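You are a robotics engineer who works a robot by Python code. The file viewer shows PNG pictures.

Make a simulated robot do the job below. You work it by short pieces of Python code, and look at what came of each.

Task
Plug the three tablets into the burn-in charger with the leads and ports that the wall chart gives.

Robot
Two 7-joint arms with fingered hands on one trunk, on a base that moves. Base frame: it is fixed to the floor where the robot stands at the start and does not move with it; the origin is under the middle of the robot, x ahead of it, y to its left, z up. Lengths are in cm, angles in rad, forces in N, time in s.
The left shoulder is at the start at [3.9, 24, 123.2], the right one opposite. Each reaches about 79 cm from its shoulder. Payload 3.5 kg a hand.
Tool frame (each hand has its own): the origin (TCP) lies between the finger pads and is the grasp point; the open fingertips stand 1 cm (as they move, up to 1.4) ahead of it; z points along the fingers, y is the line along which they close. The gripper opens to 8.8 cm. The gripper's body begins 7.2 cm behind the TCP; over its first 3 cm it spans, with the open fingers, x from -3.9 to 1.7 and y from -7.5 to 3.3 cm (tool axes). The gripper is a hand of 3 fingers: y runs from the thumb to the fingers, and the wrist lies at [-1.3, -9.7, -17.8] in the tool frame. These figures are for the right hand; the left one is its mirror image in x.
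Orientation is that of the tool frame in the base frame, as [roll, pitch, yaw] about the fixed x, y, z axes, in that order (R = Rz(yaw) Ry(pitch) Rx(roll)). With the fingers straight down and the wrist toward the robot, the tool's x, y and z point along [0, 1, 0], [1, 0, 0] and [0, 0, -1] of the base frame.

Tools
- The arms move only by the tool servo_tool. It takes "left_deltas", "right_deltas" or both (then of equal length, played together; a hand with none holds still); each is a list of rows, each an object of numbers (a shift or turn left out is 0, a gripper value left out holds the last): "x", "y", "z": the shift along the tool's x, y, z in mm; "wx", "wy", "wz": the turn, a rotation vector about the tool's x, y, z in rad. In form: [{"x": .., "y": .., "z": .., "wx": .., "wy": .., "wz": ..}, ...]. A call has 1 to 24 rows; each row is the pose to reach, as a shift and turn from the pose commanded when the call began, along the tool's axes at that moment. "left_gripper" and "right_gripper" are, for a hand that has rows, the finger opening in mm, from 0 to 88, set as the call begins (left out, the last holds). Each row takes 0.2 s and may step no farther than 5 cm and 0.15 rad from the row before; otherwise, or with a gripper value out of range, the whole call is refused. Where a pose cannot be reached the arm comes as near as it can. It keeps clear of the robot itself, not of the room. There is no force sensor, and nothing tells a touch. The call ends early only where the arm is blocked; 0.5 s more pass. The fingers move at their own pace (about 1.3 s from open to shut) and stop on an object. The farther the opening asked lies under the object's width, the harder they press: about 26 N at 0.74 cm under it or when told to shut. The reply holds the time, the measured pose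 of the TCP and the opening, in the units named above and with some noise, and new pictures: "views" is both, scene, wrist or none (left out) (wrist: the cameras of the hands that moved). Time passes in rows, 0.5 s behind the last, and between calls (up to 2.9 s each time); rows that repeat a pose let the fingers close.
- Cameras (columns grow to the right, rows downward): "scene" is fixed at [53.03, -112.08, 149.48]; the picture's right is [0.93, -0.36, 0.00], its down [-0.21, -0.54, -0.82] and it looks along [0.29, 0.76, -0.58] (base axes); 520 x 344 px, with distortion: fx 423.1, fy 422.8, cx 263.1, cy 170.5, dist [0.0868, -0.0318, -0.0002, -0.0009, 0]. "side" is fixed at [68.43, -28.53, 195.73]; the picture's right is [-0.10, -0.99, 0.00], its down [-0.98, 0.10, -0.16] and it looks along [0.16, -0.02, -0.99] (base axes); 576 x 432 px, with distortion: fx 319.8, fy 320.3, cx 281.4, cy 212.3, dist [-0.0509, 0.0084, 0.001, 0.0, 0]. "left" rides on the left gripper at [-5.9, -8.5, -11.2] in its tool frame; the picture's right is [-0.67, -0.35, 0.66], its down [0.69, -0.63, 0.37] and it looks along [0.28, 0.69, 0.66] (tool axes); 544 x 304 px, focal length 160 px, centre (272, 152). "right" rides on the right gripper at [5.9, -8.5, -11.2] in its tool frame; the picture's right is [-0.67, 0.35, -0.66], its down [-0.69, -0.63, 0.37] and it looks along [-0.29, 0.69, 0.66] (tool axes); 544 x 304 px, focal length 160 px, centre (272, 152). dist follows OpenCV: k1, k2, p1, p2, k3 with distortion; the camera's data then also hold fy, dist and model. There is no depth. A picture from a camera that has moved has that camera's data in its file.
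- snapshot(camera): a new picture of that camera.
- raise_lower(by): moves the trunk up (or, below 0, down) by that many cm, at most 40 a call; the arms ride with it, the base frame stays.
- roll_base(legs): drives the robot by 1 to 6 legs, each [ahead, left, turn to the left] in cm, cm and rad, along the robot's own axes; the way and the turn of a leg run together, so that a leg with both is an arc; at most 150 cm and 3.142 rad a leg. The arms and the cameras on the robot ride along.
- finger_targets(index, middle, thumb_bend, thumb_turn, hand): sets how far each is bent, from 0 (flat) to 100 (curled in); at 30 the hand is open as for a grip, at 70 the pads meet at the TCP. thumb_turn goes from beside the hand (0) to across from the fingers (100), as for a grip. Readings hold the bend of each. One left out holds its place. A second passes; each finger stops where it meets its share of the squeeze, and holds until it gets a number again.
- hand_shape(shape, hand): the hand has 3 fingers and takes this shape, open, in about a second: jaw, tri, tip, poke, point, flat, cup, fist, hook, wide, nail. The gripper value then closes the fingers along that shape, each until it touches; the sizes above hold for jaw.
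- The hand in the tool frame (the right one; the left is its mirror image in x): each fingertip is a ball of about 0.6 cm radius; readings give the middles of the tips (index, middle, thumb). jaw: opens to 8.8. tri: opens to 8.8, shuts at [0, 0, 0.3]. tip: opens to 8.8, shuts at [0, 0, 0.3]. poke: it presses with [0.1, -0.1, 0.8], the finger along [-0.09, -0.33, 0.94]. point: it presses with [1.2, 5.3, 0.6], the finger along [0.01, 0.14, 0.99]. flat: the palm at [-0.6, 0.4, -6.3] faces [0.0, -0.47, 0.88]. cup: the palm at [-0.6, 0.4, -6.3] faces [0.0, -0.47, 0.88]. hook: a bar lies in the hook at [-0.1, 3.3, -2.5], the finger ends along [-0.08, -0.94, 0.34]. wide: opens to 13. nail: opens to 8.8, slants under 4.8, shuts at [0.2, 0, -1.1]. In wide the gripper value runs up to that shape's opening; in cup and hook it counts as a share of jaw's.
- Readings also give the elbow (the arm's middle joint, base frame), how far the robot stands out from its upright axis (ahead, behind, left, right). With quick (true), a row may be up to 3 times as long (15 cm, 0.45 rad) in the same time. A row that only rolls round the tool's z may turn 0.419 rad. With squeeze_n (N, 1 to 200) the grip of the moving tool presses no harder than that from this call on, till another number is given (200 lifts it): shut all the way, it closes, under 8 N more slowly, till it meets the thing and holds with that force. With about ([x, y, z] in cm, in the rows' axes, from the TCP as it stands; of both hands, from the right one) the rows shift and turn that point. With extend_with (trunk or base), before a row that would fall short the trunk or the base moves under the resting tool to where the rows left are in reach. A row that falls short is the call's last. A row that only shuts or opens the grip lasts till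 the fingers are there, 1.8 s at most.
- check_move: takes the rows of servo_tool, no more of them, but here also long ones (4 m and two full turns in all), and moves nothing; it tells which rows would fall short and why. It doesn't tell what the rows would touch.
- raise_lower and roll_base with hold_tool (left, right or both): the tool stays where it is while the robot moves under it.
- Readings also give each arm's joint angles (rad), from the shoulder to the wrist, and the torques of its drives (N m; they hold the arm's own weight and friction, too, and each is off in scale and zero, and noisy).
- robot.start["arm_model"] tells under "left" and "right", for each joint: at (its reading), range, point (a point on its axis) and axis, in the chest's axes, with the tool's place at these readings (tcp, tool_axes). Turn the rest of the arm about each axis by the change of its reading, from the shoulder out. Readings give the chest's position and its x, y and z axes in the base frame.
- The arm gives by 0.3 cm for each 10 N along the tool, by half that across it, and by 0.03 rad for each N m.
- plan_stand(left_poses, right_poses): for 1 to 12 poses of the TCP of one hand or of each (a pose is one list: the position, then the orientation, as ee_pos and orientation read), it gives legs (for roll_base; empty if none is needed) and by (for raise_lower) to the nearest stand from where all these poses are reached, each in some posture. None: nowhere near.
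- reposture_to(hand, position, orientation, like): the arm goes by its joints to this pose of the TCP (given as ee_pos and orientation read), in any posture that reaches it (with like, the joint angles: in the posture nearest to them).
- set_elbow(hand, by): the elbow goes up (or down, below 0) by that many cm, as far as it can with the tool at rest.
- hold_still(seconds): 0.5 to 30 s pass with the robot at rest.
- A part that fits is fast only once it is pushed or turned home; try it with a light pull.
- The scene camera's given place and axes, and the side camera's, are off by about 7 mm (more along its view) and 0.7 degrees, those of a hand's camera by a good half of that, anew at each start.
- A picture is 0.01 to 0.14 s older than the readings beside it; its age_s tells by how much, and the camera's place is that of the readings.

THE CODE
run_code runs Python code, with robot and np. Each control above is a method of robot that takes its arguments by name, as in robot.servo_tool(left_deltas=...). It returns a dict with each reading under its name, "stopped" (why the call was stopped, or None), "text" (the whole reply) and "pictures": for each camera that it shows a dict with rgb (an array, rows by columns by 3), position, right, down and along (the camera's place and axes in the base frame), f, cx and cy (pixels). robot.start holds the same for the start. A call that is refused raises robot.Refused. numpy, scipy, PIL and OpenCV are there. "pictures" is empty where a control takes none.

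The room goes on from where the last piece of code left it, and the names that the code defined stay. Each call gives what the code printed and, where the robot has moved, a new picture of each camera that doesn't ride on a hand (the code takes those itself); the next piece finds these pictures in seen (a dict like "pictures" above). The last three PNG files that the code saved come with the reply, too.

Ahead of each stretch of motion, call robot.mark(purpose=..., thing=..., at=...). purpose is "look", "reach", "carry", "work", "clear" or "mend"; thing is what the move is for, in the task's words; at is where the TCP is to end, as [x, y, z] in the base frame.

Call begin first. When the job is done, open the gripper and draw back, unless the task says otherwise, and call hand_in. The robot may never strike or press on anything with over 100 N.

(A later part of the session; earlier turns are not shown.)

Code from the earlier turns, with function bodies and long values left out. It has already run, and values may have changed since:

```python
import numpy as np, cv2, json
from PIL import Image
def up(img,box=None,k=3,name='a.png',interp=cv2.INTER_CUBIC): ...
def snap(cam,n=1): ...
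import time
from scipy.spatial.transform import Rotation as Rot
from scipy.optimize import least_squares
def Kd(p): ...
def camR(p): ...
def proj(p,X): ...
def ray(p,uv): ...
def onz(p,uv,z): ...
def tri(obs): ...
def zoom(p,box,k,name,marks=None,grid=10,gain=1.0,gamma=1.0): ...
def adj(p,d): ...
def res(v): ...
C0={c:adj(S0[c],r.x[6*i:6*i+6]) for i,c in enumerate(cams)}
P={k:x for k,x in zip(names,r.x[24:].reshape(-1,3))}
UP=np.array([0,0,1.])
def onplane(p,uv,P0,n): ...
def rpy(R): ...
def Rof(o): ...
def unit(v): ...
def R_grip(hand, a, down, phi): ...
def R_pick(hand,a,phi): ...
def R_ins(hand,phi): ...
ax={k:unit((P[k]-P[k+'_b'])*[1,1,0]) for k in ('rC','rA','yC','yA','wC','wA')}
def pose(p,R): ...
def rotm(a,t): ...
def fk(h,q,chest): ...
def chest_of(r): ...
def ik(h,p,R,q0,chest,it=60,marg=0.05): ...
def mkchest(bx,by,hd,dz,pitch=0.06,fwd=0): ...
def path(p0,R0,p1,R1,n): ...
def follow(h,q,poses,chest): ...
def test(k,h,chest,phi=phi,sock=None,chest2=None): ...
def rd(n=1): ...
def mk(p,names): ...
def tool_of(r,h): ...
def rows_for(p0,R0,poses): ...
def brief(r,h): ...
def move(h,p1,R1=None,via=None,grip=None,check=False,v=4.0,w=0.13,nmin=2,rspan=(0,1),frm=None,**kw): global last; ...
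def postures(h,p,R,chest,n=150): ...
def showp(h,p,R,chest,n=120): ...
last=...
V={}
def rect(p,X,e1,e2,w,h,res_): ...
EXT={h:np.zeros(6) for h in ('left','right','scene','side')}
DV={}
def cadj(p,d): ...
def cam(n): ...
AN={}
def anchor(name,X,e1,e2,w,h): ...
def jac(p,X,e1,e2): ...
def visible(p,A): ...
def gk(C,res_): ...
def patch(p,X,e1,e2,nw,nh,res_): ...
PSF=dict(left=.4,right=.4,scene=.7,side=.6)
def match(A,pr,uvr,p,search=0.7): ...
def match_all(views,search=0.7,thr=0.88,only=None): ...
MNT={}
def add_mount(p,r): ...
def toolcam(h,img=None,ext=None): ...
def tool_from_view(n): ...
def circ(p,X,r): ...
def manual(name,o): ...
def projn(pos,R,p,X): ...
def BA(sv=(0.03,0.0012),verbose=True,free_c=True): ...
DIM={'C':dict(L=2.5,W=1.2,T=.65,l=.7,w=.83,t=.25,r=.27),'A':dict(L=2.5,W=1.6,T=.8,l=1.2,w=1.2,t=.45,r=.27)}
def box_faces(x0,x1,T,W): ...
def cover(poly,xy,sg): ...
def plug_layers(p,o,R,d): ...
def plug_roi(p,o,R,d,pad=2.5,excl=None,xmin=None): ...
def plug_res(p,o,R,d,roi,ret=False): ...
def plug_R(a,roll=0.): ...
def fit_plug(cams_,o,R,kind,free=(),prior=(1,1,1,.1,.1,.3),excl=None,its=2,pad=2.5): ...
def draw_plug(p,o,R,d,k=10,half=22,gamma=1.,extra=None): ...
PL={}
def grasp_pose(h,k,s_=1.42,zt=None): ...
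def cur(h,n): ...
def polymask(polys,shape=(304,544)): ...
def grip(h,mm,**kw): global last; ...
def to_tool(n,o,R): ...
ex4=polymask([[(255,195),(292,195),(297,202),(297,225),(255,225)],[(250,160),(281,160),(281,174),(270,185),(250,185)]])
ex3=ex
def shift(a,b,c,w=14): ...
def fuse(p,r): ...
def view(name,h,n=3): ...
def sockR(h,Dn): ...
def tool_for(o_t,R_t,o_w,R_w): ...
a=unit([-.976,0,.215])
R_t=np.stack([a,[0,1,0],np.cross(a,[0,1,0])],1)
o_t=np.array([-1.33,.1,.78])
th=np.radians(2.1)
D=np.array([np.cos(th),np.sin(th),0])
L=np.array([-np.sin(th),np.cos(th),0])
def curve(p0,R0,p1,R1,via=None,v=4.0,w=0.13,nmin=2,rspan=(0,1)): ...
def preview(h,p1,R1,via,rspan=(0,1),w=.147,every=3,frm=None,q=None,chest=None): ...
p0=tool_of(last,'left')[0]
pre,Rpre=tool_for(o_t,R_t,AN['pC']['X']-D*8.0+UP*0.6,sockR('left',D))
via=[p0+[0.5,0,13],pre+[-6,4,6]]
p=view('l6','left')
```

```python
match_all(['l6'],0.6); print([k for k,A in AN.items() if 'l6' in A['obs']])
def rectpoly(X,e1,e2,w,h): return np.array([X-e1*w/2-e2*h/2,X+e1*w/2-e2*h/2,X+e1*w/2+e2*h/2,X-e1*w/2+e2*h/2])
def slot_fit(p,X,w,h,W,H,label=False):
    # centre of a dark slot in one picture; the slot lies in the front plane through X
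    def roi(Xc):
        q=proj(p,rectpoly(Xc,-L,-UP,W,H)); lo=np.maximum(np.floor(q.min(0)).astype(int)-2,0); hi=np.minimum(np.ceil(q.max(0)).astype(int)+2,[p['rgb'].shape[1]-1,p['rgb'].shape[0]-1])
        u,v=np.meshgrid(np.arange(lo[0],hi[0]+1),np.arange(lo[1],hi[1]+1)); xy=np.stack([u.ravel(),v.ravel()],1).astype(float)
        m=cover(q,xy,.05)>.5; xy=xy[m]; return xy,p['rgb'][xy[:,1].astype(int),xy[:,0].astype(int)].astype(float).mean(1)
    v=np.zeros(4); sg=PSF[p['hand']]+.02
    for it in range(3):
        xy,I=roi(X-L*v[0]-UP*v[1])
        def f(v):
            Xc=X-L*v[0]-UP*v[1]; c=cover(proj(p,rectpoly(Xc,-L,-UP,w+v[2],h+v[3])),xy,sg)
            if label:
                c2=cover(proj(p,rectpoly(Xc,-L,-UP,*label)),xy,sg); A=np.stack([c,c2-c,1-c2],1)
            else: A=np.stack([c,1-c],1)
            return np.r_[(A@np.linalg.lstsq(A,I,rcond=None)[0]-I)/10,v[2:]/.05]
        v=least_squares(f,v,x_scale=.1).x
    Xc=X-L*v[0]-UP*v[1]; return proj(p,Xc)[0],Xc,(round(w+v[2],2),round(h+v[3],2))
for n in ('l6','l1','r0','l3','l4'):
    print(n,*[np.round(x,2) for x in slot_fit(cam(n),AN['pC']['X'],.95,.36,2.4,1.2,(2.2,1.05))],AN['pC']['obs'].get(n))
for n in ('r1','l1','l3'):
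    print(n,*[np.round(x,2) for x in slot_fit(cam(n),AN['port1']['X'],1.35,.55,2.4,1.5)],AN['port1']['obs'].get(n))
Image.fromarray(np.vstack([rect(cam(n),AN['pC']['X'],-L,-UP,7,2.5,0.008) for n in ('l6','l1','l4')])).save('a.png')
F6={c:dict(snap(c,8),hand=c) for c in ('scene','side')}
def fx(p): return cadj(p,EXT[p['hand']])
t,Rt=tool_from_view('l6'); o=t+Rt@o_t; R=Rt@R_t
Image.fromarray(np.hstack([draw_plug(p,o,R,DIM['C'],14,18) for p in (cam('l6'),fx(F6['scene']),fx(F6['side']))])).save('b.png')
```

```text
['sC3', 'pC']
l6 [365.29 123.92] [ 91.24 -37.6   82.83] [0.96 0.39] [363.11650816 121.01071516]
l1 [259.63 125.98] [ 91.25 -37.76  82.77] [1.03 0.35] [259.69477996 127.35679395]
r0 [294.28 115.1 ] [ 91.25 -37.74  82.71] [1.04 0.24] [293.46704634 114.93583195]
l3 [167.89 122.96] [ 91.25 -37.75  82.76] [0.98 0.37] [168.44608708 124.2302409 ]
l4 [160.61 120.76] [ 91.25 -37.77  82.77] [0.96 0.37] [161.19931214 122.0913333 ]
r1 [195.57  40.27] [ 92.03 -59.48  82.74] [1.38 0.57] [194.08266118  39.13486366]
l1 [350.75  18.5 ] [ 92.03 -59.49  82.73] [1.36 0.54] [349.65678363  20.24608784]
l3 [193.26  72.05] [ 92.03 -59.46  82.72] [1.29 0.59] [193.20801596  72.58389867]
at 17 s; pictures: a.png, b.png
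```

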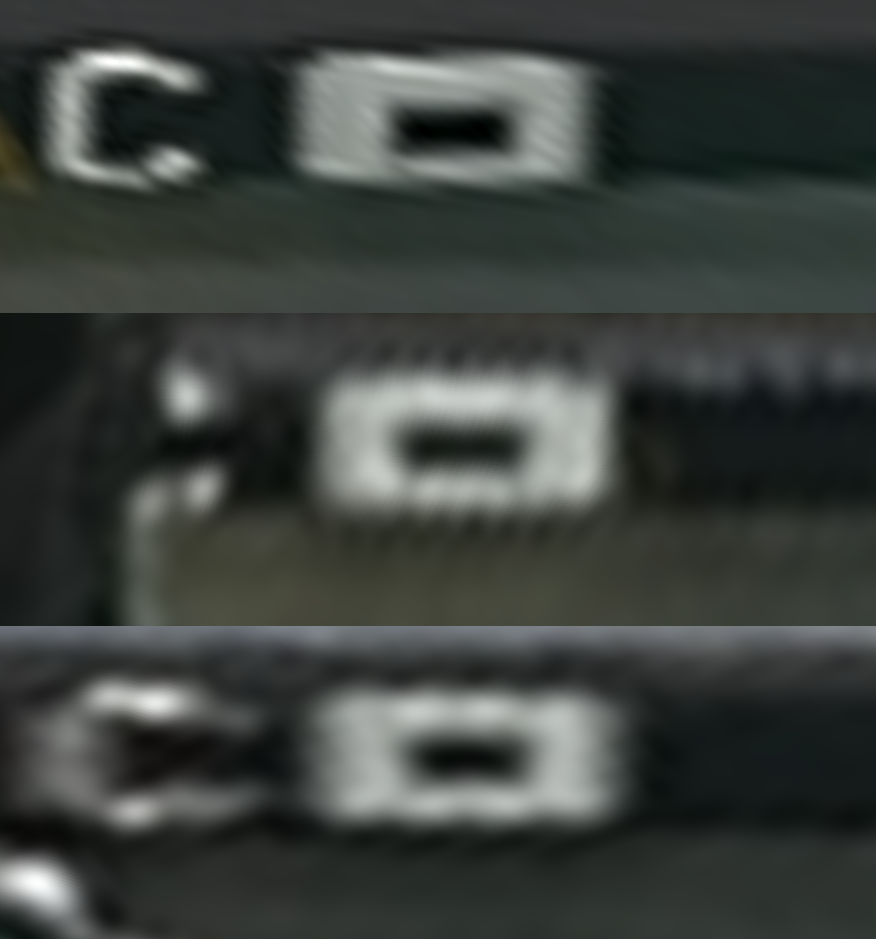

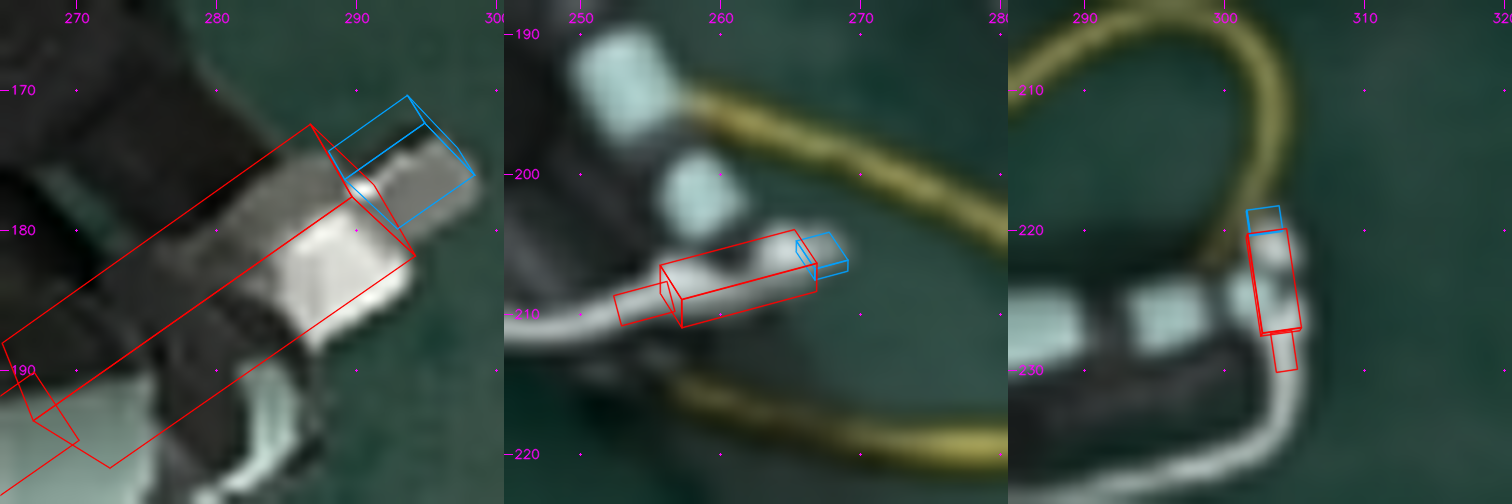

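```python
SL={k:(.97,.37,2.4,1.2,(2.25,1.03)) for k in('pA','pB','pC')}; SL.update({'port%d'%i:(1.36,.56,2.4,1.5) for i in range(1,6)})
def slots_in(n,keys):
    for k in keys:
        A=AN[k]; uv,Xc,sz=slot_fit(cam(n),A['X'],*SL[k]); A['obs'][n]=uv
for k in SL:
    A=AN[k]; A['manual']=False; A['slot']=True
    for n in list(A['obs']):
        if V[n]['hand']=='scene' and k[1]!='o': del A['obs'][n]; continue
        slots_in(n,[k])
    rn=A['ref'][0]; A['ref']=(rn,A['obs'][rn])
_=BA(sv=(0.045,0.0015),verbose=False)
for t_ in 'ABC':
    X=AN['p'+t_]['X']; anchor('n'+t_,X+L*2.55,-L,-UP,1.9,1.1)
    c=AN['let'+t_]['X']
    for j,a_ in enumerate((-4.6,-2.3,0,2.3,4.6)): anchor('s%st%d'%(t_,j),c-L*a_-D*8.3,-L,-D,2.6,2.2)
    for j,(a_,b_) in enumerate(((-2.5,3),(2.5,3),(-2.5,-3),(2.5,-3))): anchor('s%sl%d'%(t_,j),c-L*a_-D*b_,-L,-D,5,5)
new=[k for k in AN if AN[k].get('ref') is None and not AN[k].get('manual')]
match_all(list(V),0.4,only=new)
print([k for k,A in AN.items() if 'l6' in A['obs']])
t0=time.time();_=BA(sv=(0.045,0.0015));print(time.time()-t0)
for n in AN['pC']['obs']: print(n,(proj(cam(n),AN['pC']['X'])[0]-AN['pC']['obs'][n]).round(2))
Image.fromarray(np.vstack([rect(cam(n),AN['letC']['X']-D*6,-L,-D,18,14,0.03) for n in ('l6','l1')])).save('a.png')
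```

```text
['sC3', 'pC', 'nC', 'sCt1', 'sCt2', 'sCt3', 'sCt4', 'sCl1']
left [ 0.0951 -0.1883  0.4905 -0.0009  0.0037 -0.0008] sd [0.0459 0.0479 0.0695 0.0013 0.0011 0.0012]
right [ 0.3357 -0.0894  0.1149  0.0017 -0.0029  0.0043] sd [0.0588 0.0605 0.0957 0.0021 0.0018 0.0015]
scene [ 0.5814 -0.6345 -0.1275 -0.0042 -0.0018  0.0037] sd [0.1619 0.1465 0.1503 0.0011 0.0015 0.0013]
side [ 0.0565  0.1075  0.0237 -0.0006  0.0011 -0.0019] sd [0.2101 0.256  0.1635 0.0022 0.0018 0.0015]
angles [2.1  2.05 2.05] pitch 4.402 cost 84.2 560
[[0.5, 4.92, 0.21], [-0.97, 4.95, 0.32], [-0.34, -4.29, -3.01], [-0.47, -4.55, -2.01]]
l0 35 med 0.15 [-0.0189 -0.016   0.0195 -0.0004  0.0001  0.0001]
r0 57 med 0.08 [ 0.0165  0.0077 -0.0012  0.0005 -0.     -0.0001]
l1 28 med 0.09 [ 0.0062 -0.0045  0.0017  0.0003  0.001   0.0011]
r1 14 med 0.05 [-0.0008 -0.0047  0.0053 -0.0003 -0.0003  0.0005]
l2 16 med 0.09 [ 0.0177 -0.0153 -0.0126 -0.0015 -0.0005 -0.0009]
scene 86 med 0.08 
side 74 med 0.09 
l3 19 med 0.1 [ 0.0074 -0.0155 -0.0008 -0.0012 -0.0007 -0.0009]
l4 20 med 0.09 [-0.0119 -0.0158  0.0196  0.0014  0.0007  0.0004]
l5 20 med 0.11 [ 0.0183  0.0576 -0.0231  0.0012 -0.0002  0.0002]
l6 8 med 0.03 [-0.0068  0.0081  0.0057  0.0002 -0.0001 -0.0001]
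port1 [ 92.03 -59.46  82.75] [0.06 0.06 0.07]
port3 [ 92.35 -68.26  82.76] [0.07 0.06 0.07]
port4 [ 92.52 -72.66  82.76] [0.07 0.07 0.07]
pA [89.77  3.24 82.75] [0.15 0.09 0.08]
pB [ 90.5  -17.23  82.75] [0.1  0.07 0.08]
pC [ 91.24 -37.76  82.76] [0.05 0.05 0.06]
letB [103.87 -16.77  83.47] [0.09 0.07 0.07]
tab_gap [55.59 15.18 77.59] [0.2  0.24 0.35]
tab_FR [ 59.75 -87.29  77.94] [0.16 0.33 0.24]
tipwC [ 62.42 -18.82  78.93] [0.12 0.1  0.17]
tipwA [ 64.06 -22.35  79.19] [0.13 0.11 0.18]
26.902836322784424
r0 [ 0.06 -0.03]
l1 [ 0.03 -0.03]
l3 [ 0.03 -0.11]
l4 [0.04 0.09]
l5 [-2.37  0.44]
l6 [-0.04 -0.02]
at 17 s; pictures: a.png
```

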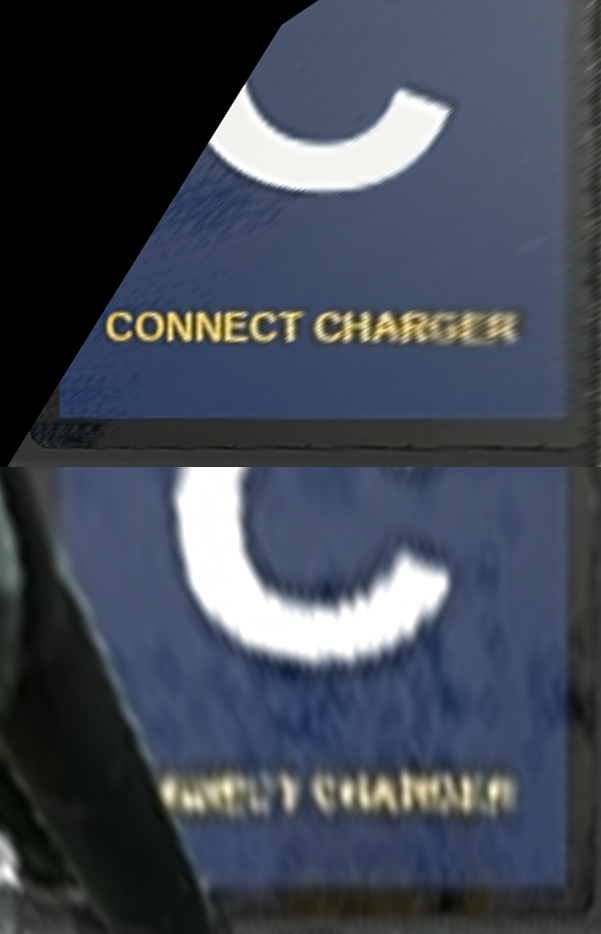

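```python
del AN['pC']['obs']['l5']
a=zoom(V['l3'],(265,235,330,304),11,None,gamma=.7); b=zoom(V['l2'],(300,235,365,304),11,None,gamma=.7)
Image.fromarray(np.hstack([a,b])).save('a.png')
p=snap('left',8); V['l6']['rgb']=p['rgb']
a=zoom(V['l6'],(270,165,305,195),22,None,gamma=.8,grid=5); b=zoom(V['l5'],(270,165,305,195),22,None,gamma=.6,grid=5)
Image.fromarray(np.hstack([a,b])).save('b.png')
```

```text
at 17 s; pictures: a.png, b.png
```

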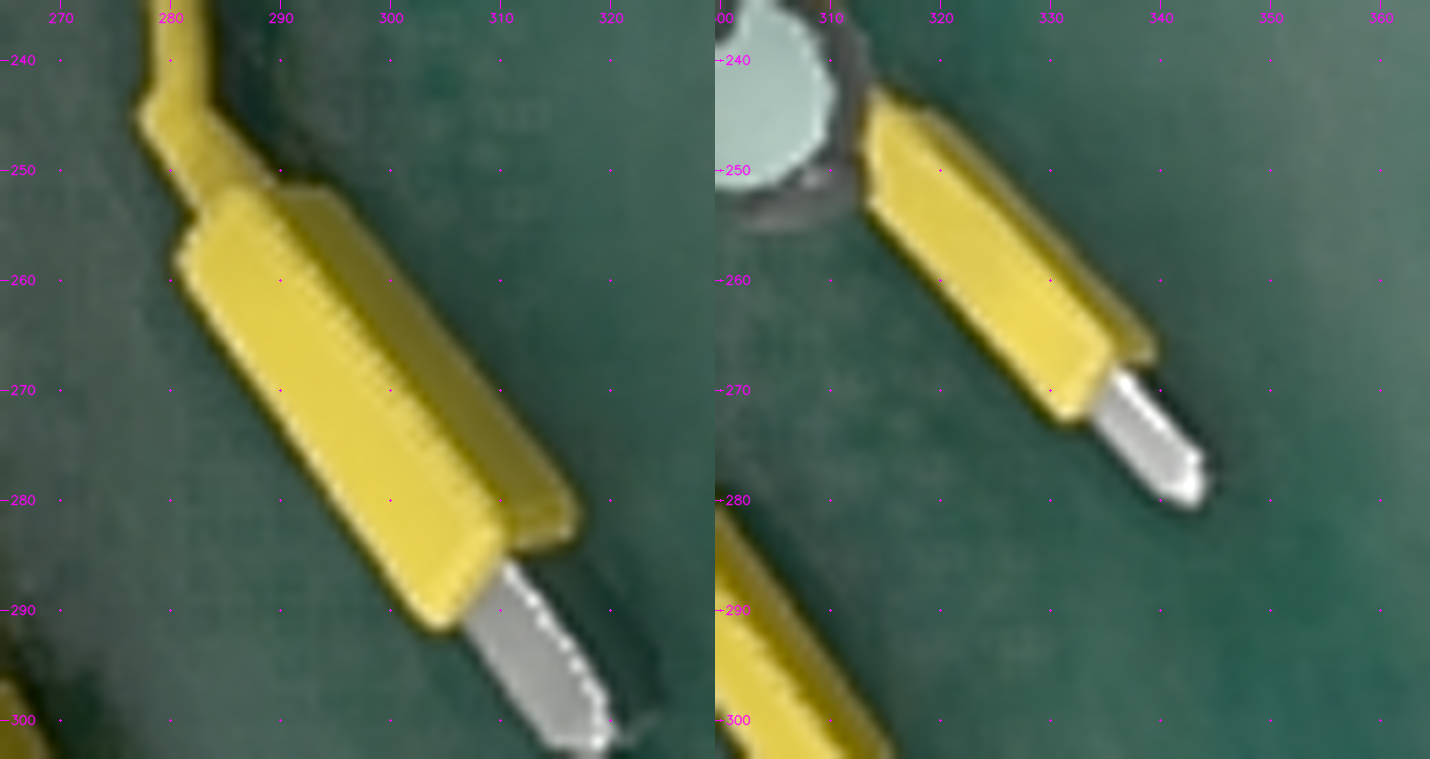

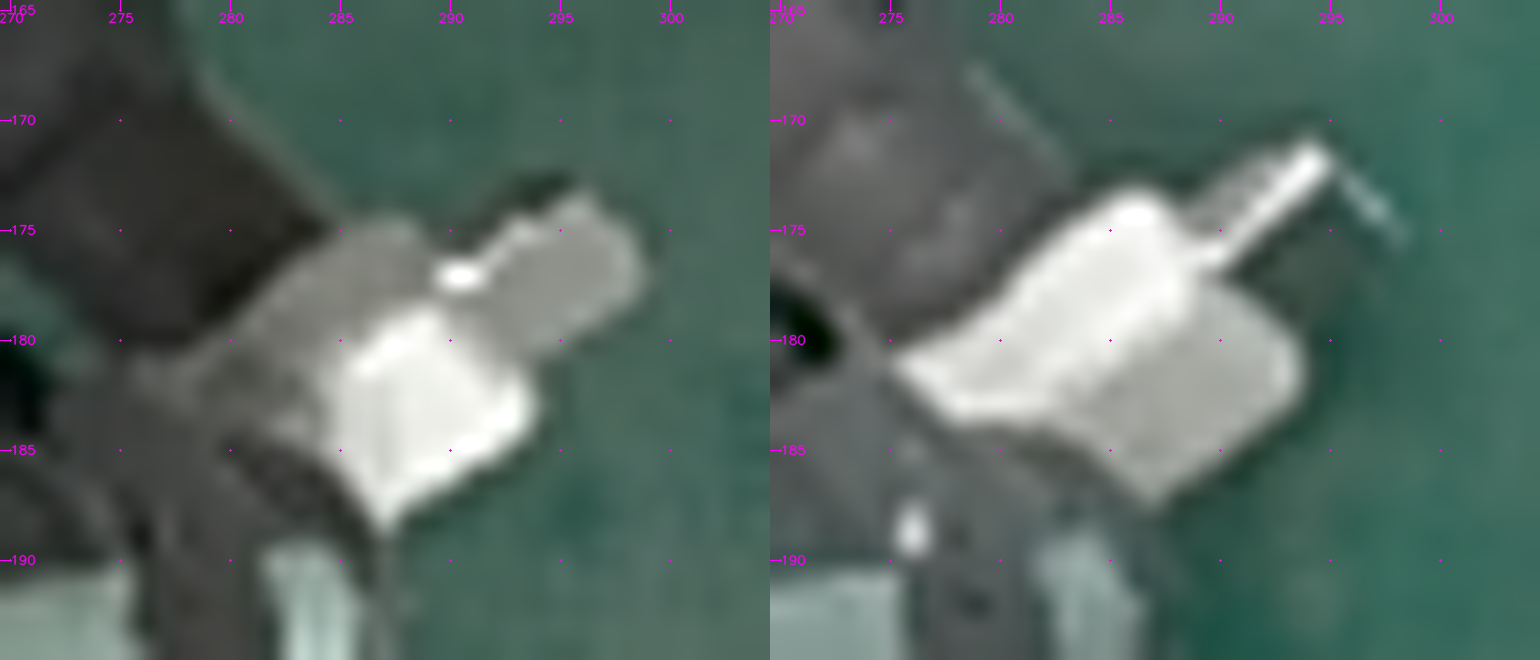

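```python
def prism(x0,x1,T,W,c):
    cs=np.array([(T/2,W/2-c),(T/2-c,W/2),(-T/2+c,W/2),(-T/2,W/2-c),(-T/2,-W/2+c),(-T/2+c,-W/2),(T/2-c,-W/2),(T/2,-W/2+c)])
    F=[(np.array([1.,0,0]),[np.r_[x1,q] for q in cs]),(np.array([-1.,0,0]),[np.r_[x0,q] for q in cs])]
    for i in range(8):
        a,b=cs[i],cs[(i+1)%8]; e=b-a; F.append((unit([0,e[1],-e[0]]),[np.r_[x0,a],np.r_[x1,a],np.r_[x1,b],np.r_[x0,b]]))
    return F
def plug_layers(p,o,R,d):
    cp=R.T@(p['position']-o); parts=[]
    for nm,(x0,x1,T,W,c) in (('relief',(-d['L']-1.0,-d['L'],0,0,0)),('body',(-d['L'],0,d['T'],d['W'],d['c'])),('metal',(0,d['l'],d['t'],d['w'],d['cm']))):
        if nm=='relief':
            s_=unit(np.cross([1,0,0],cp-[x1,0,0]))*d['r']
            fs=[np.array([[x0,0,0]+s_,[x1,0,0]+s_,[x1,0,0]-s_,[x0,0,0]-s_])]
        else: fs=[np.array(f) for n,f in prism(x0,x1,T,W,c) if (cp-f[0])@n>0]
        parts.append((nm,[proj(p,o+f@R.T) for f in fs]))
    order=[0,1,2] if cp[0]>0 else ([2,1,0] if cp[0]<-d['L'] else [0,2,1])
    return [parts[i] for i in order]
def plug_res(p,o,R,d,roi,ret=False):
    xy,I=roi; sg=PSF[p['hand']]+.02; cols=[]; rem=np.ones(len(xy)); grp=[]
    for gi,(nm,fs) in enumerate(plug_layers(p,o,R,d)[::-1]):
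        cs=[cover(f,xy,sg) for f in fs]; tot=np.sum(cs,0); k=1/np.maximum(tot,1)
        cols+=[c*k*rem for c in cs]; rem=rem*(1-tot*k); grp+=[gi]*len(cs)
    c=(xy-xy.mean(0))/10; A=np.stack(cols+[rem,rem*c[:,0],rem*c[:,1]],1); n=A.shape[1]; G=1e-3*np.eye(n); grp=np.array(grp)
    lam=0.15 if p['hand'] in('left','right') else 1.0
    for gi in set(grp):
        i=np.nonzero(grp==gi)[0]; G[np.ix_(i,i)]+=lam*(np.eye(len(i))-1/len(i))
    co=np.linalg.solve(A.T@A+G,A.T@I)
    if ret: return A@co
    return (A@co-I).ravel()/20
DIM['C'].update(L=2.55,W=1.15,T=.68,l=.62,c=.12,cm=.06,w=.82,t=.25); DIM['A'].update(L=2.55,W=1.58,T=.82,l=.9,c=.12,cm=.04)
o,R,d=PL['wC']
o,R,d,sd,c=fit_plug([cam(n) for n in ('l4','l3','l2','l0','r0','scene','side')],o,R,'C',free=('L','W','T','l','c','w','t'),excl=[ex4,ex3]+[None]*5); PL['wC']=(o,R,d)
print(o.round(2),np.degrees(rpy(R)).round(1),{a:round(float(b),2) for a,b in d.items()},sd.round(3),c)
im1=np.hstack([draw_plug(cam(n),o,R,d,12,22) for n in ('l4','l3','l2')])
exy=polymask([[(290,225),(314,225),(314,257),(290,257)]])
o=AN['tipyA']['X']-ax['yA']*.9; o[2]=78.8
o,R,d,sd,c=fit_plug([cam(n) for n in ('l4','l3','l2','l0','r0','scene','side')],o,plug_R(ax['yA']),'A',free=('L','W','T','l','c','w','t'),excl=[None,None,exy]+[None]*4,its=3); PL['yA']=(o,R,d)
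print(o.round(2),np.degrees(rpy(R)).round(1),{a:round(float(b),2) for a,b in d.items()},sd.round(3),c)
im2=np.hstack([draw_plug(cam(n),o,R,d,8,33) for n in ('l3','l2','r0')])
Image.fromarray(np.vstack([im1,im2])).save('a.png')
```

```text
[ 63.07 -18.6   78.63] [  -1.8    1.8 -155.3] {'L': 2.53, 'W': 1.05, 'T': 0.71, 'l': 0.66, 'w': 0.67, 't': 0.31, 'r': 0.27, 'c': 0.08, 'cm': 0.06} [0.007 0.011 0.018 0.015 0.006 0.004 0.011 0.025 0.012 0.012 0.008 0.029
 0.013] 1433.1159584485895
[ 62.88 -10.88  78.71] [ -1.3   1.4 132.4] {'L': 2.53, 'W': 1.46, 'T': 0.81, 'l': 0.92, 'w': 1.07, 't': 0.53, 'r': 0.27, 'c': 0.07, 'cm': 0.04} [0.007 0.009 0.026 0.01  0.007 0.003 0.01  0.043 0.006 0.007 0.004 0.045
 0.009] 2169.4827083373098
at 17 s; pictures: a.png
```

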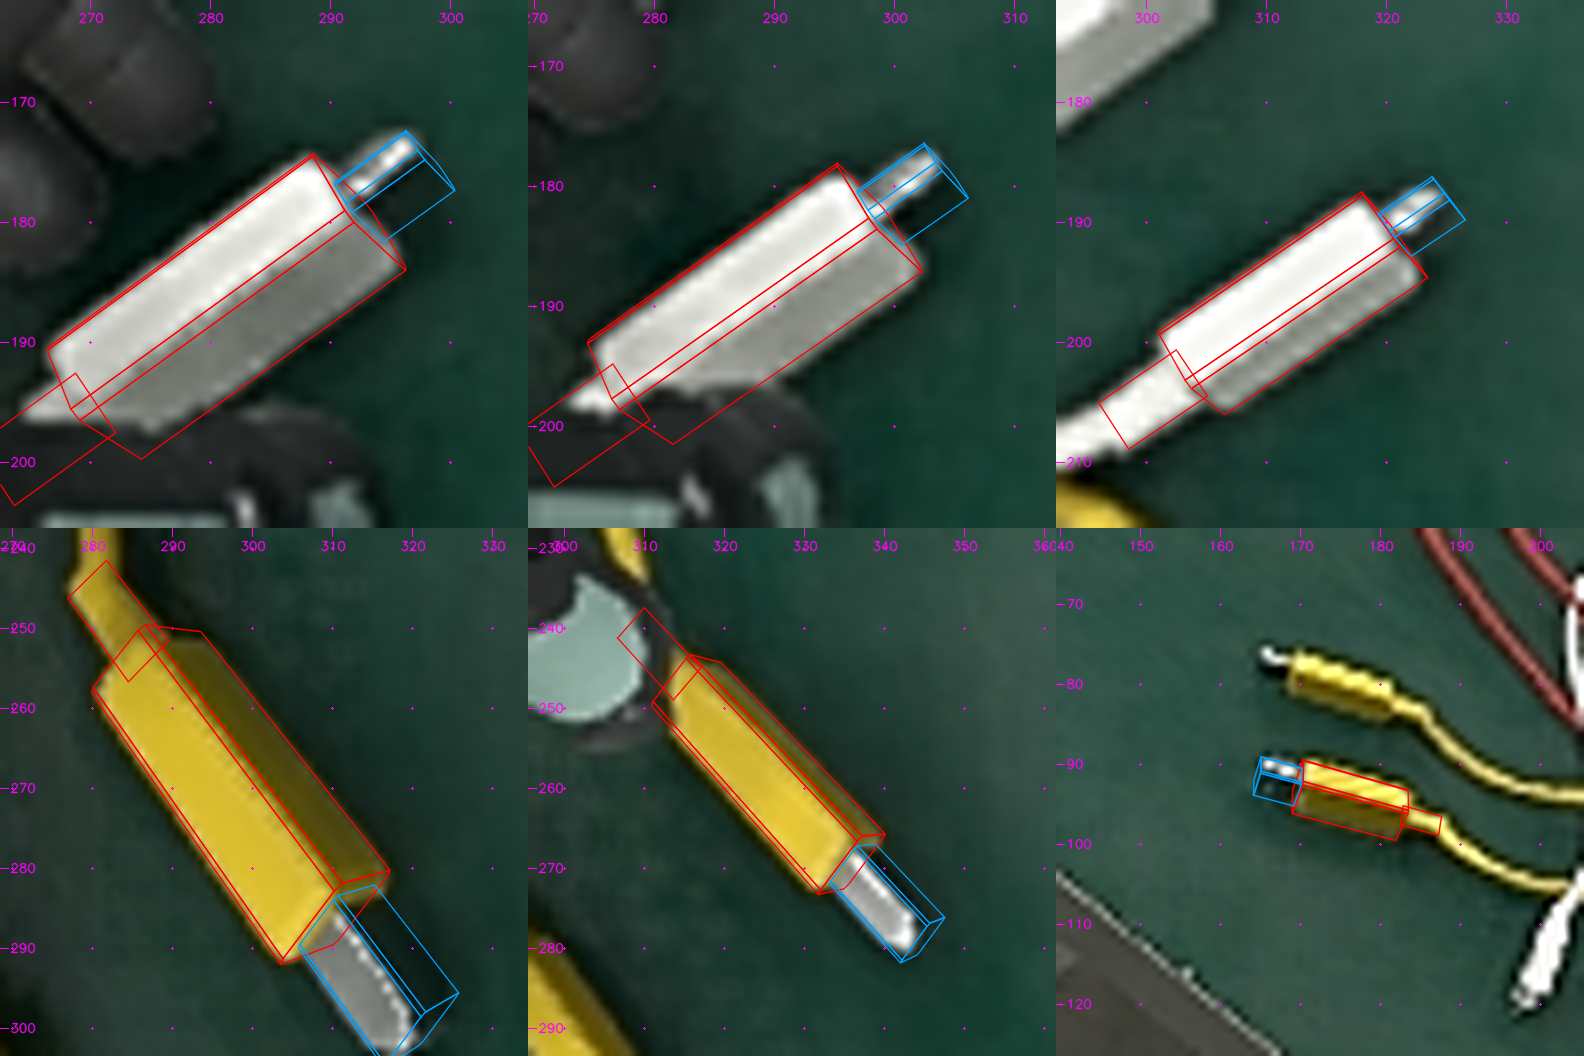

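```python
DIM['C'].update(L=2.53,W=1.08,T=.70,l=.66,c=.09,cm=.06,w=.78,t=.27); DIM['A'].update(L=2.53,W=1.48,T=.81,l=.92,c=.08,cm=.04,w=1.15,t=.48)
exL=polymask([[(250,160),(277,165),(286,174),(283,177),(285,185),(289,190),(289,215),(250,215)]])
exS=polymask([[(245,190),(262,190),(263,207),(258,207),(256,204),(245,206)]],(344,520))
exD=polymask([[(290,215),(301,215),(302,222),(305,223),(305,226),(302,227),(302,233),(290,233)]],(432,576))
t,Rt=tool_from_view('l6'); o0=t+Rt@o_t; R0=Rt@R_t
cs=[cam('l6'),fx(F6['scene']),fx(F6['side'])]
for sel,pr in (([0],(1,.02,1,.02,.1,.03)),([0,1],(1,1,1,.03,.1,.05)),([0,2],(1,1,1,.03,.1,.05)),([1,2],(1,1,1,.03,.1,.05)),([0,1,2],(1,1,1,.03,.1,.05))):
    o,R,d,sd,c=fit_plug([cs[i] for i in sel],o0,R0,'C',excl=[[exL,exS,exD][i] for i in sel],prior=pr,its=3)
    a,b=to_tool('l6',o+R[:,0]*.5,R); print(sel,(o+R[:,0]*.5).round(2),'tool',a.round(2),np.degrees(Rot.from_matrix(R0.T@R).as_rotvec()).round(1),sd.round(3),round(c))
Image.fromarray(np.hstack([draw_plug(p,o,R,d,14,18) for p in cs])).save('a.png')
```

```text
[0] [ 83.65 -38.    83.01] tool [-1.65  0.07  1.14] [-5.3  0.1 -2.8] [0.012 0.017 0.03  0.018 0.022 0.02 ] 154
[0, 1] [ 83.68 -37.71  83.2 ] tool [-1.75 -0.12  0.86] [-4.3  1.5 -2.6] [0.011 0.016 0.024 0.017 0.012 0.011] 189
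[0, 2] [ 83.68 -37.75  83.18] tool [-1.74 -0.09  0.9 ] [-4.7  1.1 -2.9] [0.015 0.032 0.05  0.018 0.017 0.019] 168
[1, 2] [ 83.69 -37.73  83.2 ] tool [-1.75 -0.11  0.88] [-0.   0.8 -1.7] [0.04  0.06  0.061 0.024 0.024 0.023] 62
[0, 1, 2] [ 83.68 -37.71  83.19] tool [-1.75 -0.11  0.87] [-4.1  1.2 -2.3] [0.011 0.015 0.022 0.016 0.01  0.01 ] 212
at 17 s; pictures: a.png
```

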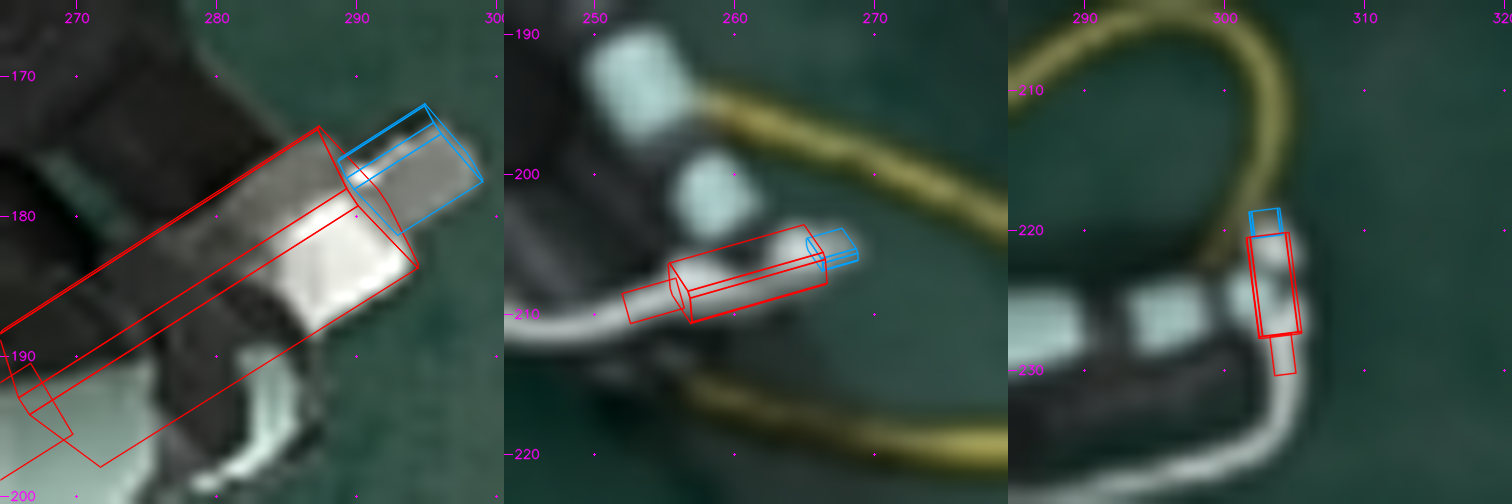

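```python
o,R,d,sd,c=fit_plug(cs,o0,R0,'C',excl=[exL,exS,exD],prior=(1,1,1,.015,.1,.03),its=3)
o_t,R_t=to_tool('l6',o,R); print(o_t.round(2),R_t.round(3))
def aim(sock,gap,off=(0,0)):
    # tool pose that puts the front of the plug's body 'gap' before the socket face
    return tool_for(o_t,R_t,AN[sock]['X']-D*gap+L*off[0]+UP*off[1],sockR(None,D))
p1,R1=aim('pC',1.05); print(p1,rpy(R1),'knuckle',(p1+R1@[0,3.6,-5]).round(1))
move('left',p1,R1,via=[p1-D*3],v=2.0,frm=tool_from_view('l6'))
p=view('l7','left',5); F7={c:dict(snap(c,6),hand=c) for c in ('scene','side')}
up(p['rgb'],None,3,'a.png')
t,Rt=tool_from_view('l7'); print(t-p1); o=t+Rt@o_t; R=Rt@R_t
Image.fromarray(np.hstack([draw_plug(p,o,R,DIM['C'],14,18,extra=[tuple(proj(p,AN['pC']['X'])[0])]) for p in (cam('l7'),fx(F7['scene']),fx(F7['side']))])).save('b.png')
```

```text
[-1.26 -0.09  0.75] [[-0.972 -0.021 -0.234]
 [-0.037  0.997  0.065]
 [ 0.232  0.072 -0.97 ]]
[ 88.77044826 -37.41712956  82.75702544] [-1.6425857  -0.02134874 -2.86917102] knuckle [ 87.3 -32.4  79.5]
t 18.2 stopped None left [88.69, -37.38, 82.7] [-1.643, -0.02, -2.864] gap 0.01 tips [[-0.49, 0.66, 0.36], [0.9, 0.76, 0.26], [-0.05, -0.51, 0.31]] 
  q [0.808, 0.74, -0.592, 1.511, 1.864, -1.204, 2.655] tau [10.86, 6.19, 4.66, 3.48, 0.2, 0.42, 0.05] elbow [58.01, -6.64, 93.24] chest [34.07, -46.65, 110.81]
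  err [-0.08  0.04 -0.06] [ 0.001 -0.001  0.005]
[-0.14953829  0.05380192 -0.06225315]
at 18 s; pictures: scene, side, a.png, b.png
```

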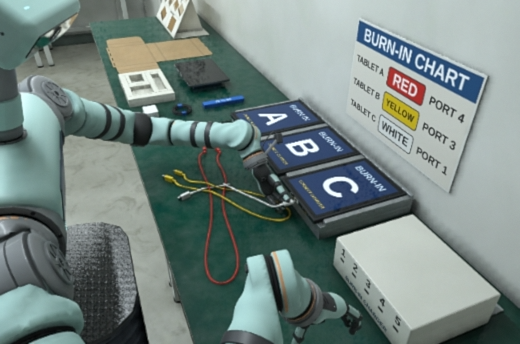

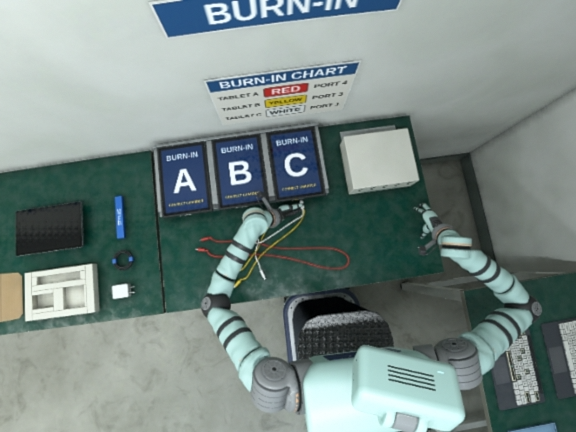

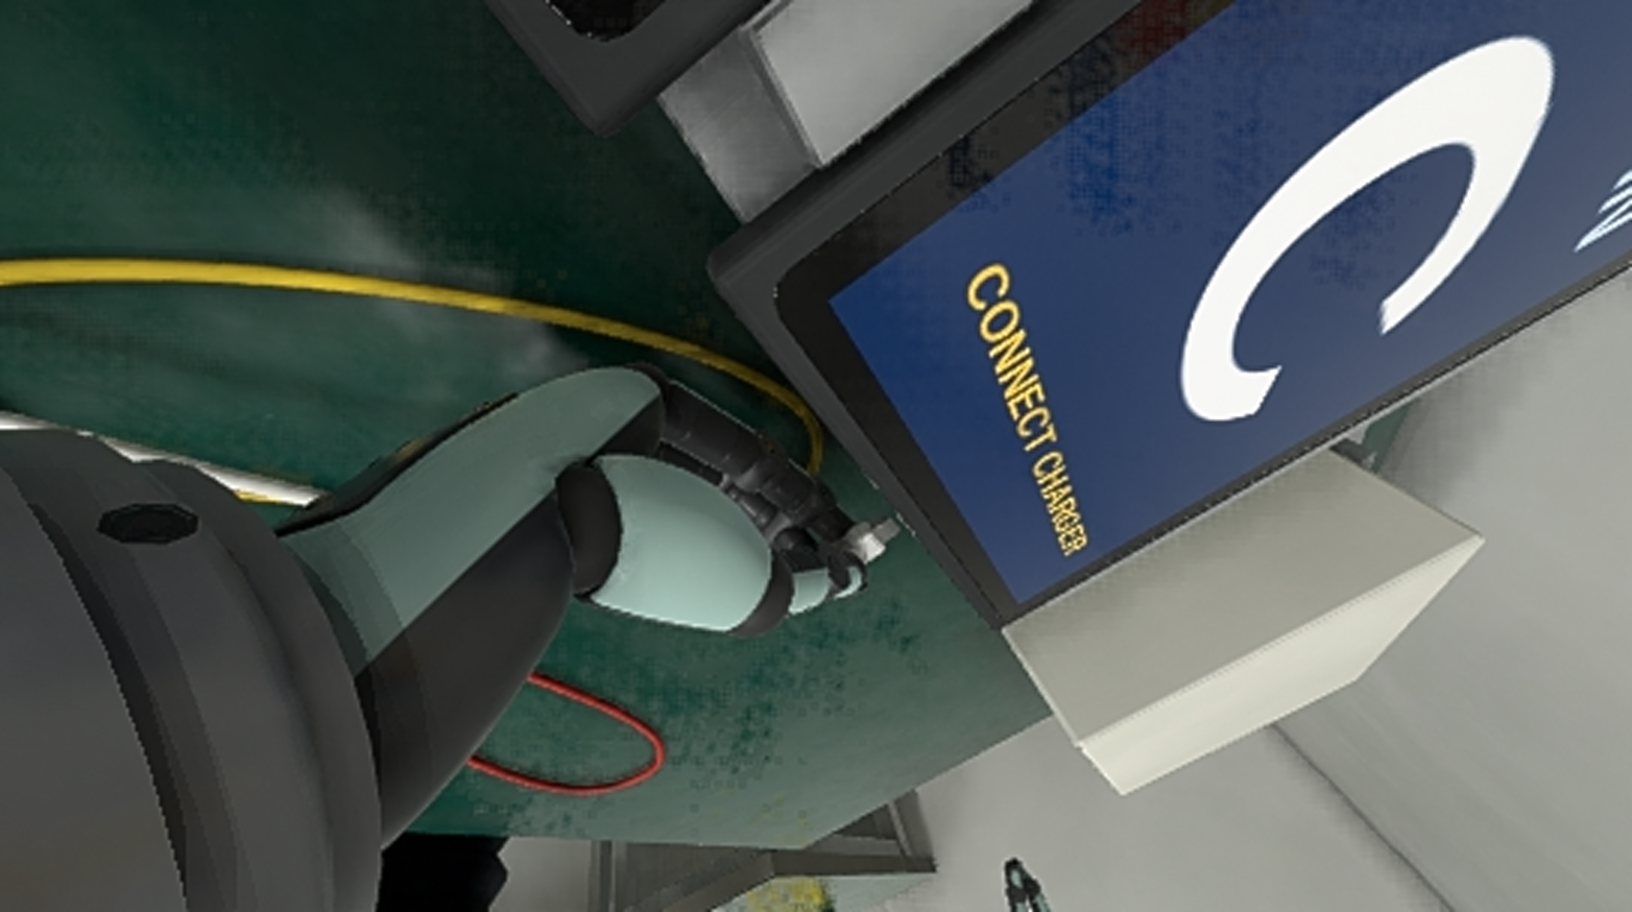

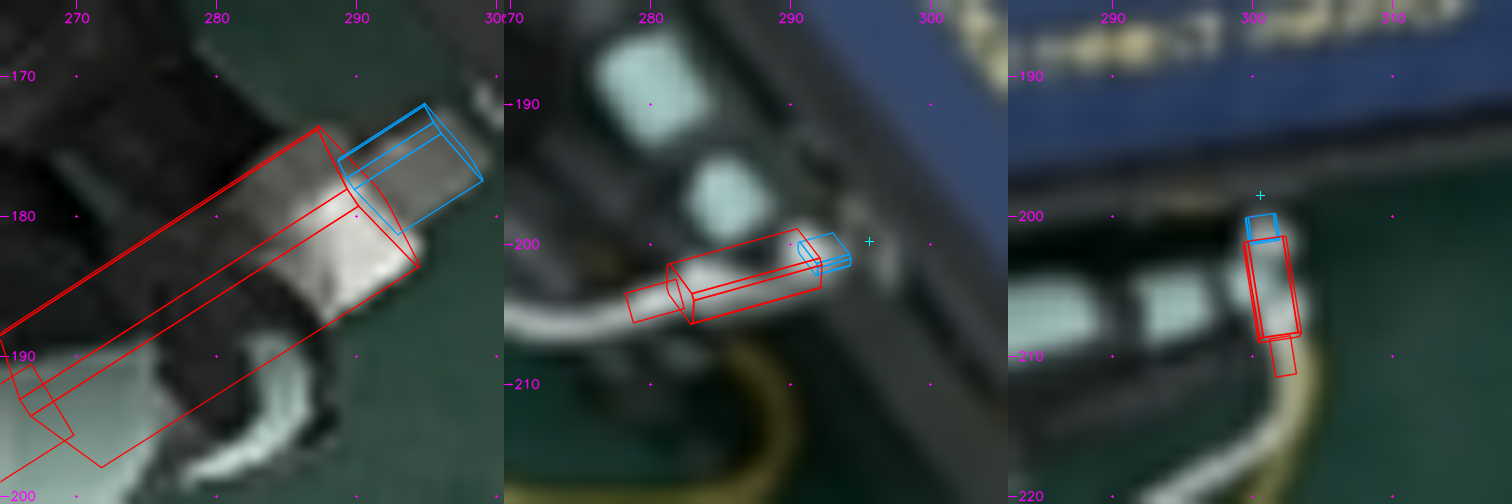

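```python
def pnp(n,sv=(0.045,0.0015),verbose=True):
    ks=[k for k,A in AN.items() if n in A['obs'] and len(A['obs'])>=3]
    X=np.array([AN[k]['X'] for k in ks]); uv=np.array([AN[k]['obs'][n] for k in ks]); p=V[n]
    f=lambda v:np.r_[(proj(cadj(p,EXT[p['hand']]+v),X)-uv).ravel()/.3,v[:3]/sv[0],v[3:]/sv[1]]
    r=least_squares(f,np.zeros(6),loss='soft_l1',x_scale=[.05]*3+[.002]*3); DV[n]=r.x
    if verbose: print(n,ks,r.x.round(4),(np.linalg.norm(r.fun[:-6].reshape(-1,2),axis=1)*.3).round(2))
# near reference for the screen marks of C
def reref(keys,n):
    for k in keys:
        if n in AN[k]['obs']: AN[k]['ref']=(n,AN[k]['obs'][n])
reref(['sCt1','sCt2','sCt3','sCt4','sCl1','sC3'],'l6')
match_all(['l7'],0.4,only=[k for k in AN if k[:2] in('sC','cC') or k=='letC']); pnp('l7')
def held(n,F,ex,prior=(1,1,1,.015,.05,.03),sels=([0,1],[0,2],[0,1,2]),kind='C',sock='pC'):
    t,Rt=tool_from_view(n); o0=t+Rt@o_t; R0=Rt@R_t; cs=[cam(n)]+[fx(F[c]) for c in ('scene','side')]
    for sel in sels:
        o,R,d,sd,c=fit_plug([cs[i] for i in sel],o0,R0,kind,excl=[ex[i] for i in sel],prior=prior,its=2)
        tip=o+R[:,0]*d['l']-AN[sock]['X']; a,b=to_tool(n,o,R)
        print(sel,'nose from socket: ahead %.2f left %.2f up %.2f'%(tip@D,tip@L,tip[2]),'tool',a.round(2),'rot',np.degrees(Rot.from_matrix(R@sockR(None,D).T).as_rotvec()).round(1),sd[:3].round(3))
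    Image.fromarray(np.hstack([draw_plug(p,o,R,d,14,18,extra=[tuple(proj(p,AN[sock]['X'])[0])]) for p in cs])).save('b.png')
    return o,R
exL=polymask([[(250,160),(277,165),(286,173),(283,177),(285,185),(289,189),(289,215),(250,215)],[(296,165),(310,165),(310,182),(301,176)]])
exS=polymask([[(270,188),(288,188),(289,204),(284,204),(282,201),(270,203)],[(293,190),(305,190),(305,210),(296,210),(295,201)]],(344,520))
exD=polymask([[(288,198),(299,198),(300,204),(302,204),(302,206),(300,207),(300,215),(288,215)],[(288,190),(310,190),(310,199),(288,199)],[(295,209),(310,209),(310,220),(295,220)]],(432,576))
o,R=held('l7',F7,[exL,exS,exD])
```

```text
l7 ['sC2', 'sC3', 'sCt1', 'sCt2', 'sCt3', 'sCt4', 'sCl0', 'sCl1', 'sCl3'] [ 0.1781 -0.0275  0.0103 -0.      0.0004  0.0002] [0.63 0.02 0.27 0.13 0.12 0.08 0.45 0.14 0.46]
[0, 1] nose from socket: ahead -0.27 left 0.01 up -0.06 tool [-1.38 -0.07  0.75] rot [-1.1  0.2 -0.1] [0.016 0.024 0.033]
[0, 2] nose from socket: ahead -0.27 left -0.02 up -0.09 tool [-1.37 -0.04  0.79] rot [-1.3  0.4  0.3] [0.018 0.039 0.054]
[0, 1, 2] nose from socket: ahead -0.27 left 0.01 up -0.06 tool [-1.38 -0.07  0.75] rot [-1.   0.3  0.1] [0.015 0.023 0.031]
at 18 s; pictures: b.png
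```

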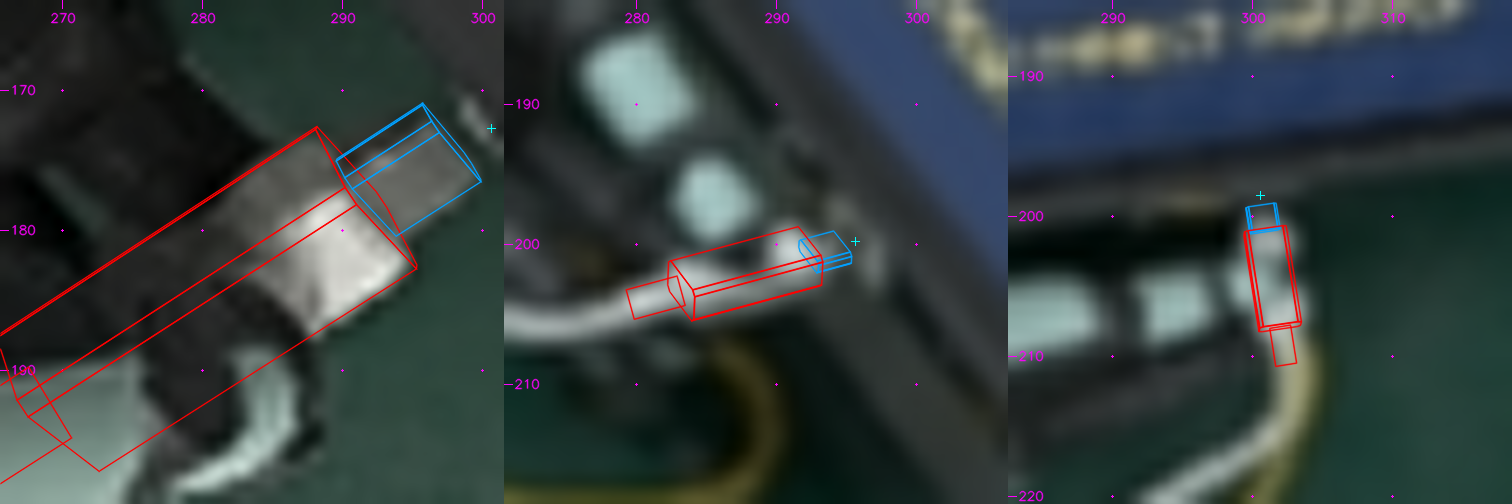

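```python
def nudge(h,steps,**kw):
    # steps: list of cumulative world shifts (cm) from the pose now commanded
    global last
    p0,R0=tool_of(last,h); prev=last
    last=robot.servo_tool(**{h+'_deltas':rows_for(p0,R0,[(p0+np.array(s_),R0) for s_ in steps])},**kw); brief(last,h)
    d=tool_of(last,h)[0]-p0; print('  moved ahead %.2f left %.2f up %.2f'%(d@D,d@L,d[2]))
    tp,tR,pts,axs=fk(h,last[h+'_joint angles'],chest_of(last)); J=np.cross(axs,tp-pts)/100
    dt=np.array(last[h+'_joint torques'])-np.array(prev[h+'_joint torques']); w=np.array([1,1,1,1,3,3,3.])
    F=np.linalg.lstsq(J*w[:,None],dt*w,rcond=None)[0]; print('  dF ahead %.1f left %.1f up %.1f'%(F@D,F@L,F[2]),dt.round(2))
    t0_,_,_,_=fk(h,prev[h+'_joint angles'],chest_of(prev)); d=tp-t0_; print('  fk moved ahead %.2f left %.2f up %.2f'%(d@D,d@L,d[2]))
    return last
o_t,R_t=to_tool('l7',o,R)
robot.mark(purpose='work',thing='white lead, small plug into tablet C',at=[89.85,-37.38,82.75])
u=UP*0.06
nudge('left',[u+D*x for x in (0.1,0.3,0.5,0.75,1.0)])
p=view('l8','left',5); F8={c:dict(snap(c,4),hand=c) for c in ('scene','side')}
match_all(['l8'],0.4,only=[k for k in AN if k[:2] in('sC','cC') or k=='letC']); pnp('l8')
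up(p['rgb'],None,3,'a.png')
t,Rt=tool_from_view('l8'); o=t+Rt@o_t; R=Rt@R_t; e=o-AN['pC']['X']; print(e@D,e@L,e[2])
Image.fromarray(np.hstack([draw_plug(p,o,R,DIM['C'],14,18,extra=[tuple(proj(p,AN['pC']['X'])[0])]) for p in (cam('l8'),fx(F8['scene']),fx(F8['side']))])).save('b.png')
```

```text
t 19.5 stopped None left [89.47, -37.23, 82.86] [-1.649, -0.02, -2.866] gap 0.01 tips [[-0.49, 0.66, 0.36], [0.9, 0.76, 0.26], [-0.05, -0.57, 0.22]] 
  q [0.829, 0.728, -0.593, 1.47, 1.88, -1.216, 2.634] tau [13.74, 6.47, 6.69, 1.49, -0.27, 1.44, 0.18] elbow [58.56, -7.1, 93.41] chest [34.0, -46.58, 110.88]
  moved ahead 0.78 left 0.12 up 0.16
  dF ahead 9.3 left -2.1 up -0.1 [ 2.88  0.28  2.03 -1.99 -0.47  1.02  0.13]
  fk moved ahead 0.74 left 0.08 up 0.18
l8 ['sC2', 'sC3', 'sCt1', 'sCt2', 'sCt3', 'sCt4', 'sCl0', 'sCl1', 'sCl3'] [ 0.0561  0.0601  0.0552  0.0011 -0.     -0.0003] [0.62 0.08 0.27 0.16 0.07 0.12 0.22 0.2  0.35]
-0.31891256548325275 0.04938710948026199 -0.0008180942370898947
at 19 s; pictures: scene, side, a.png, b.png
```

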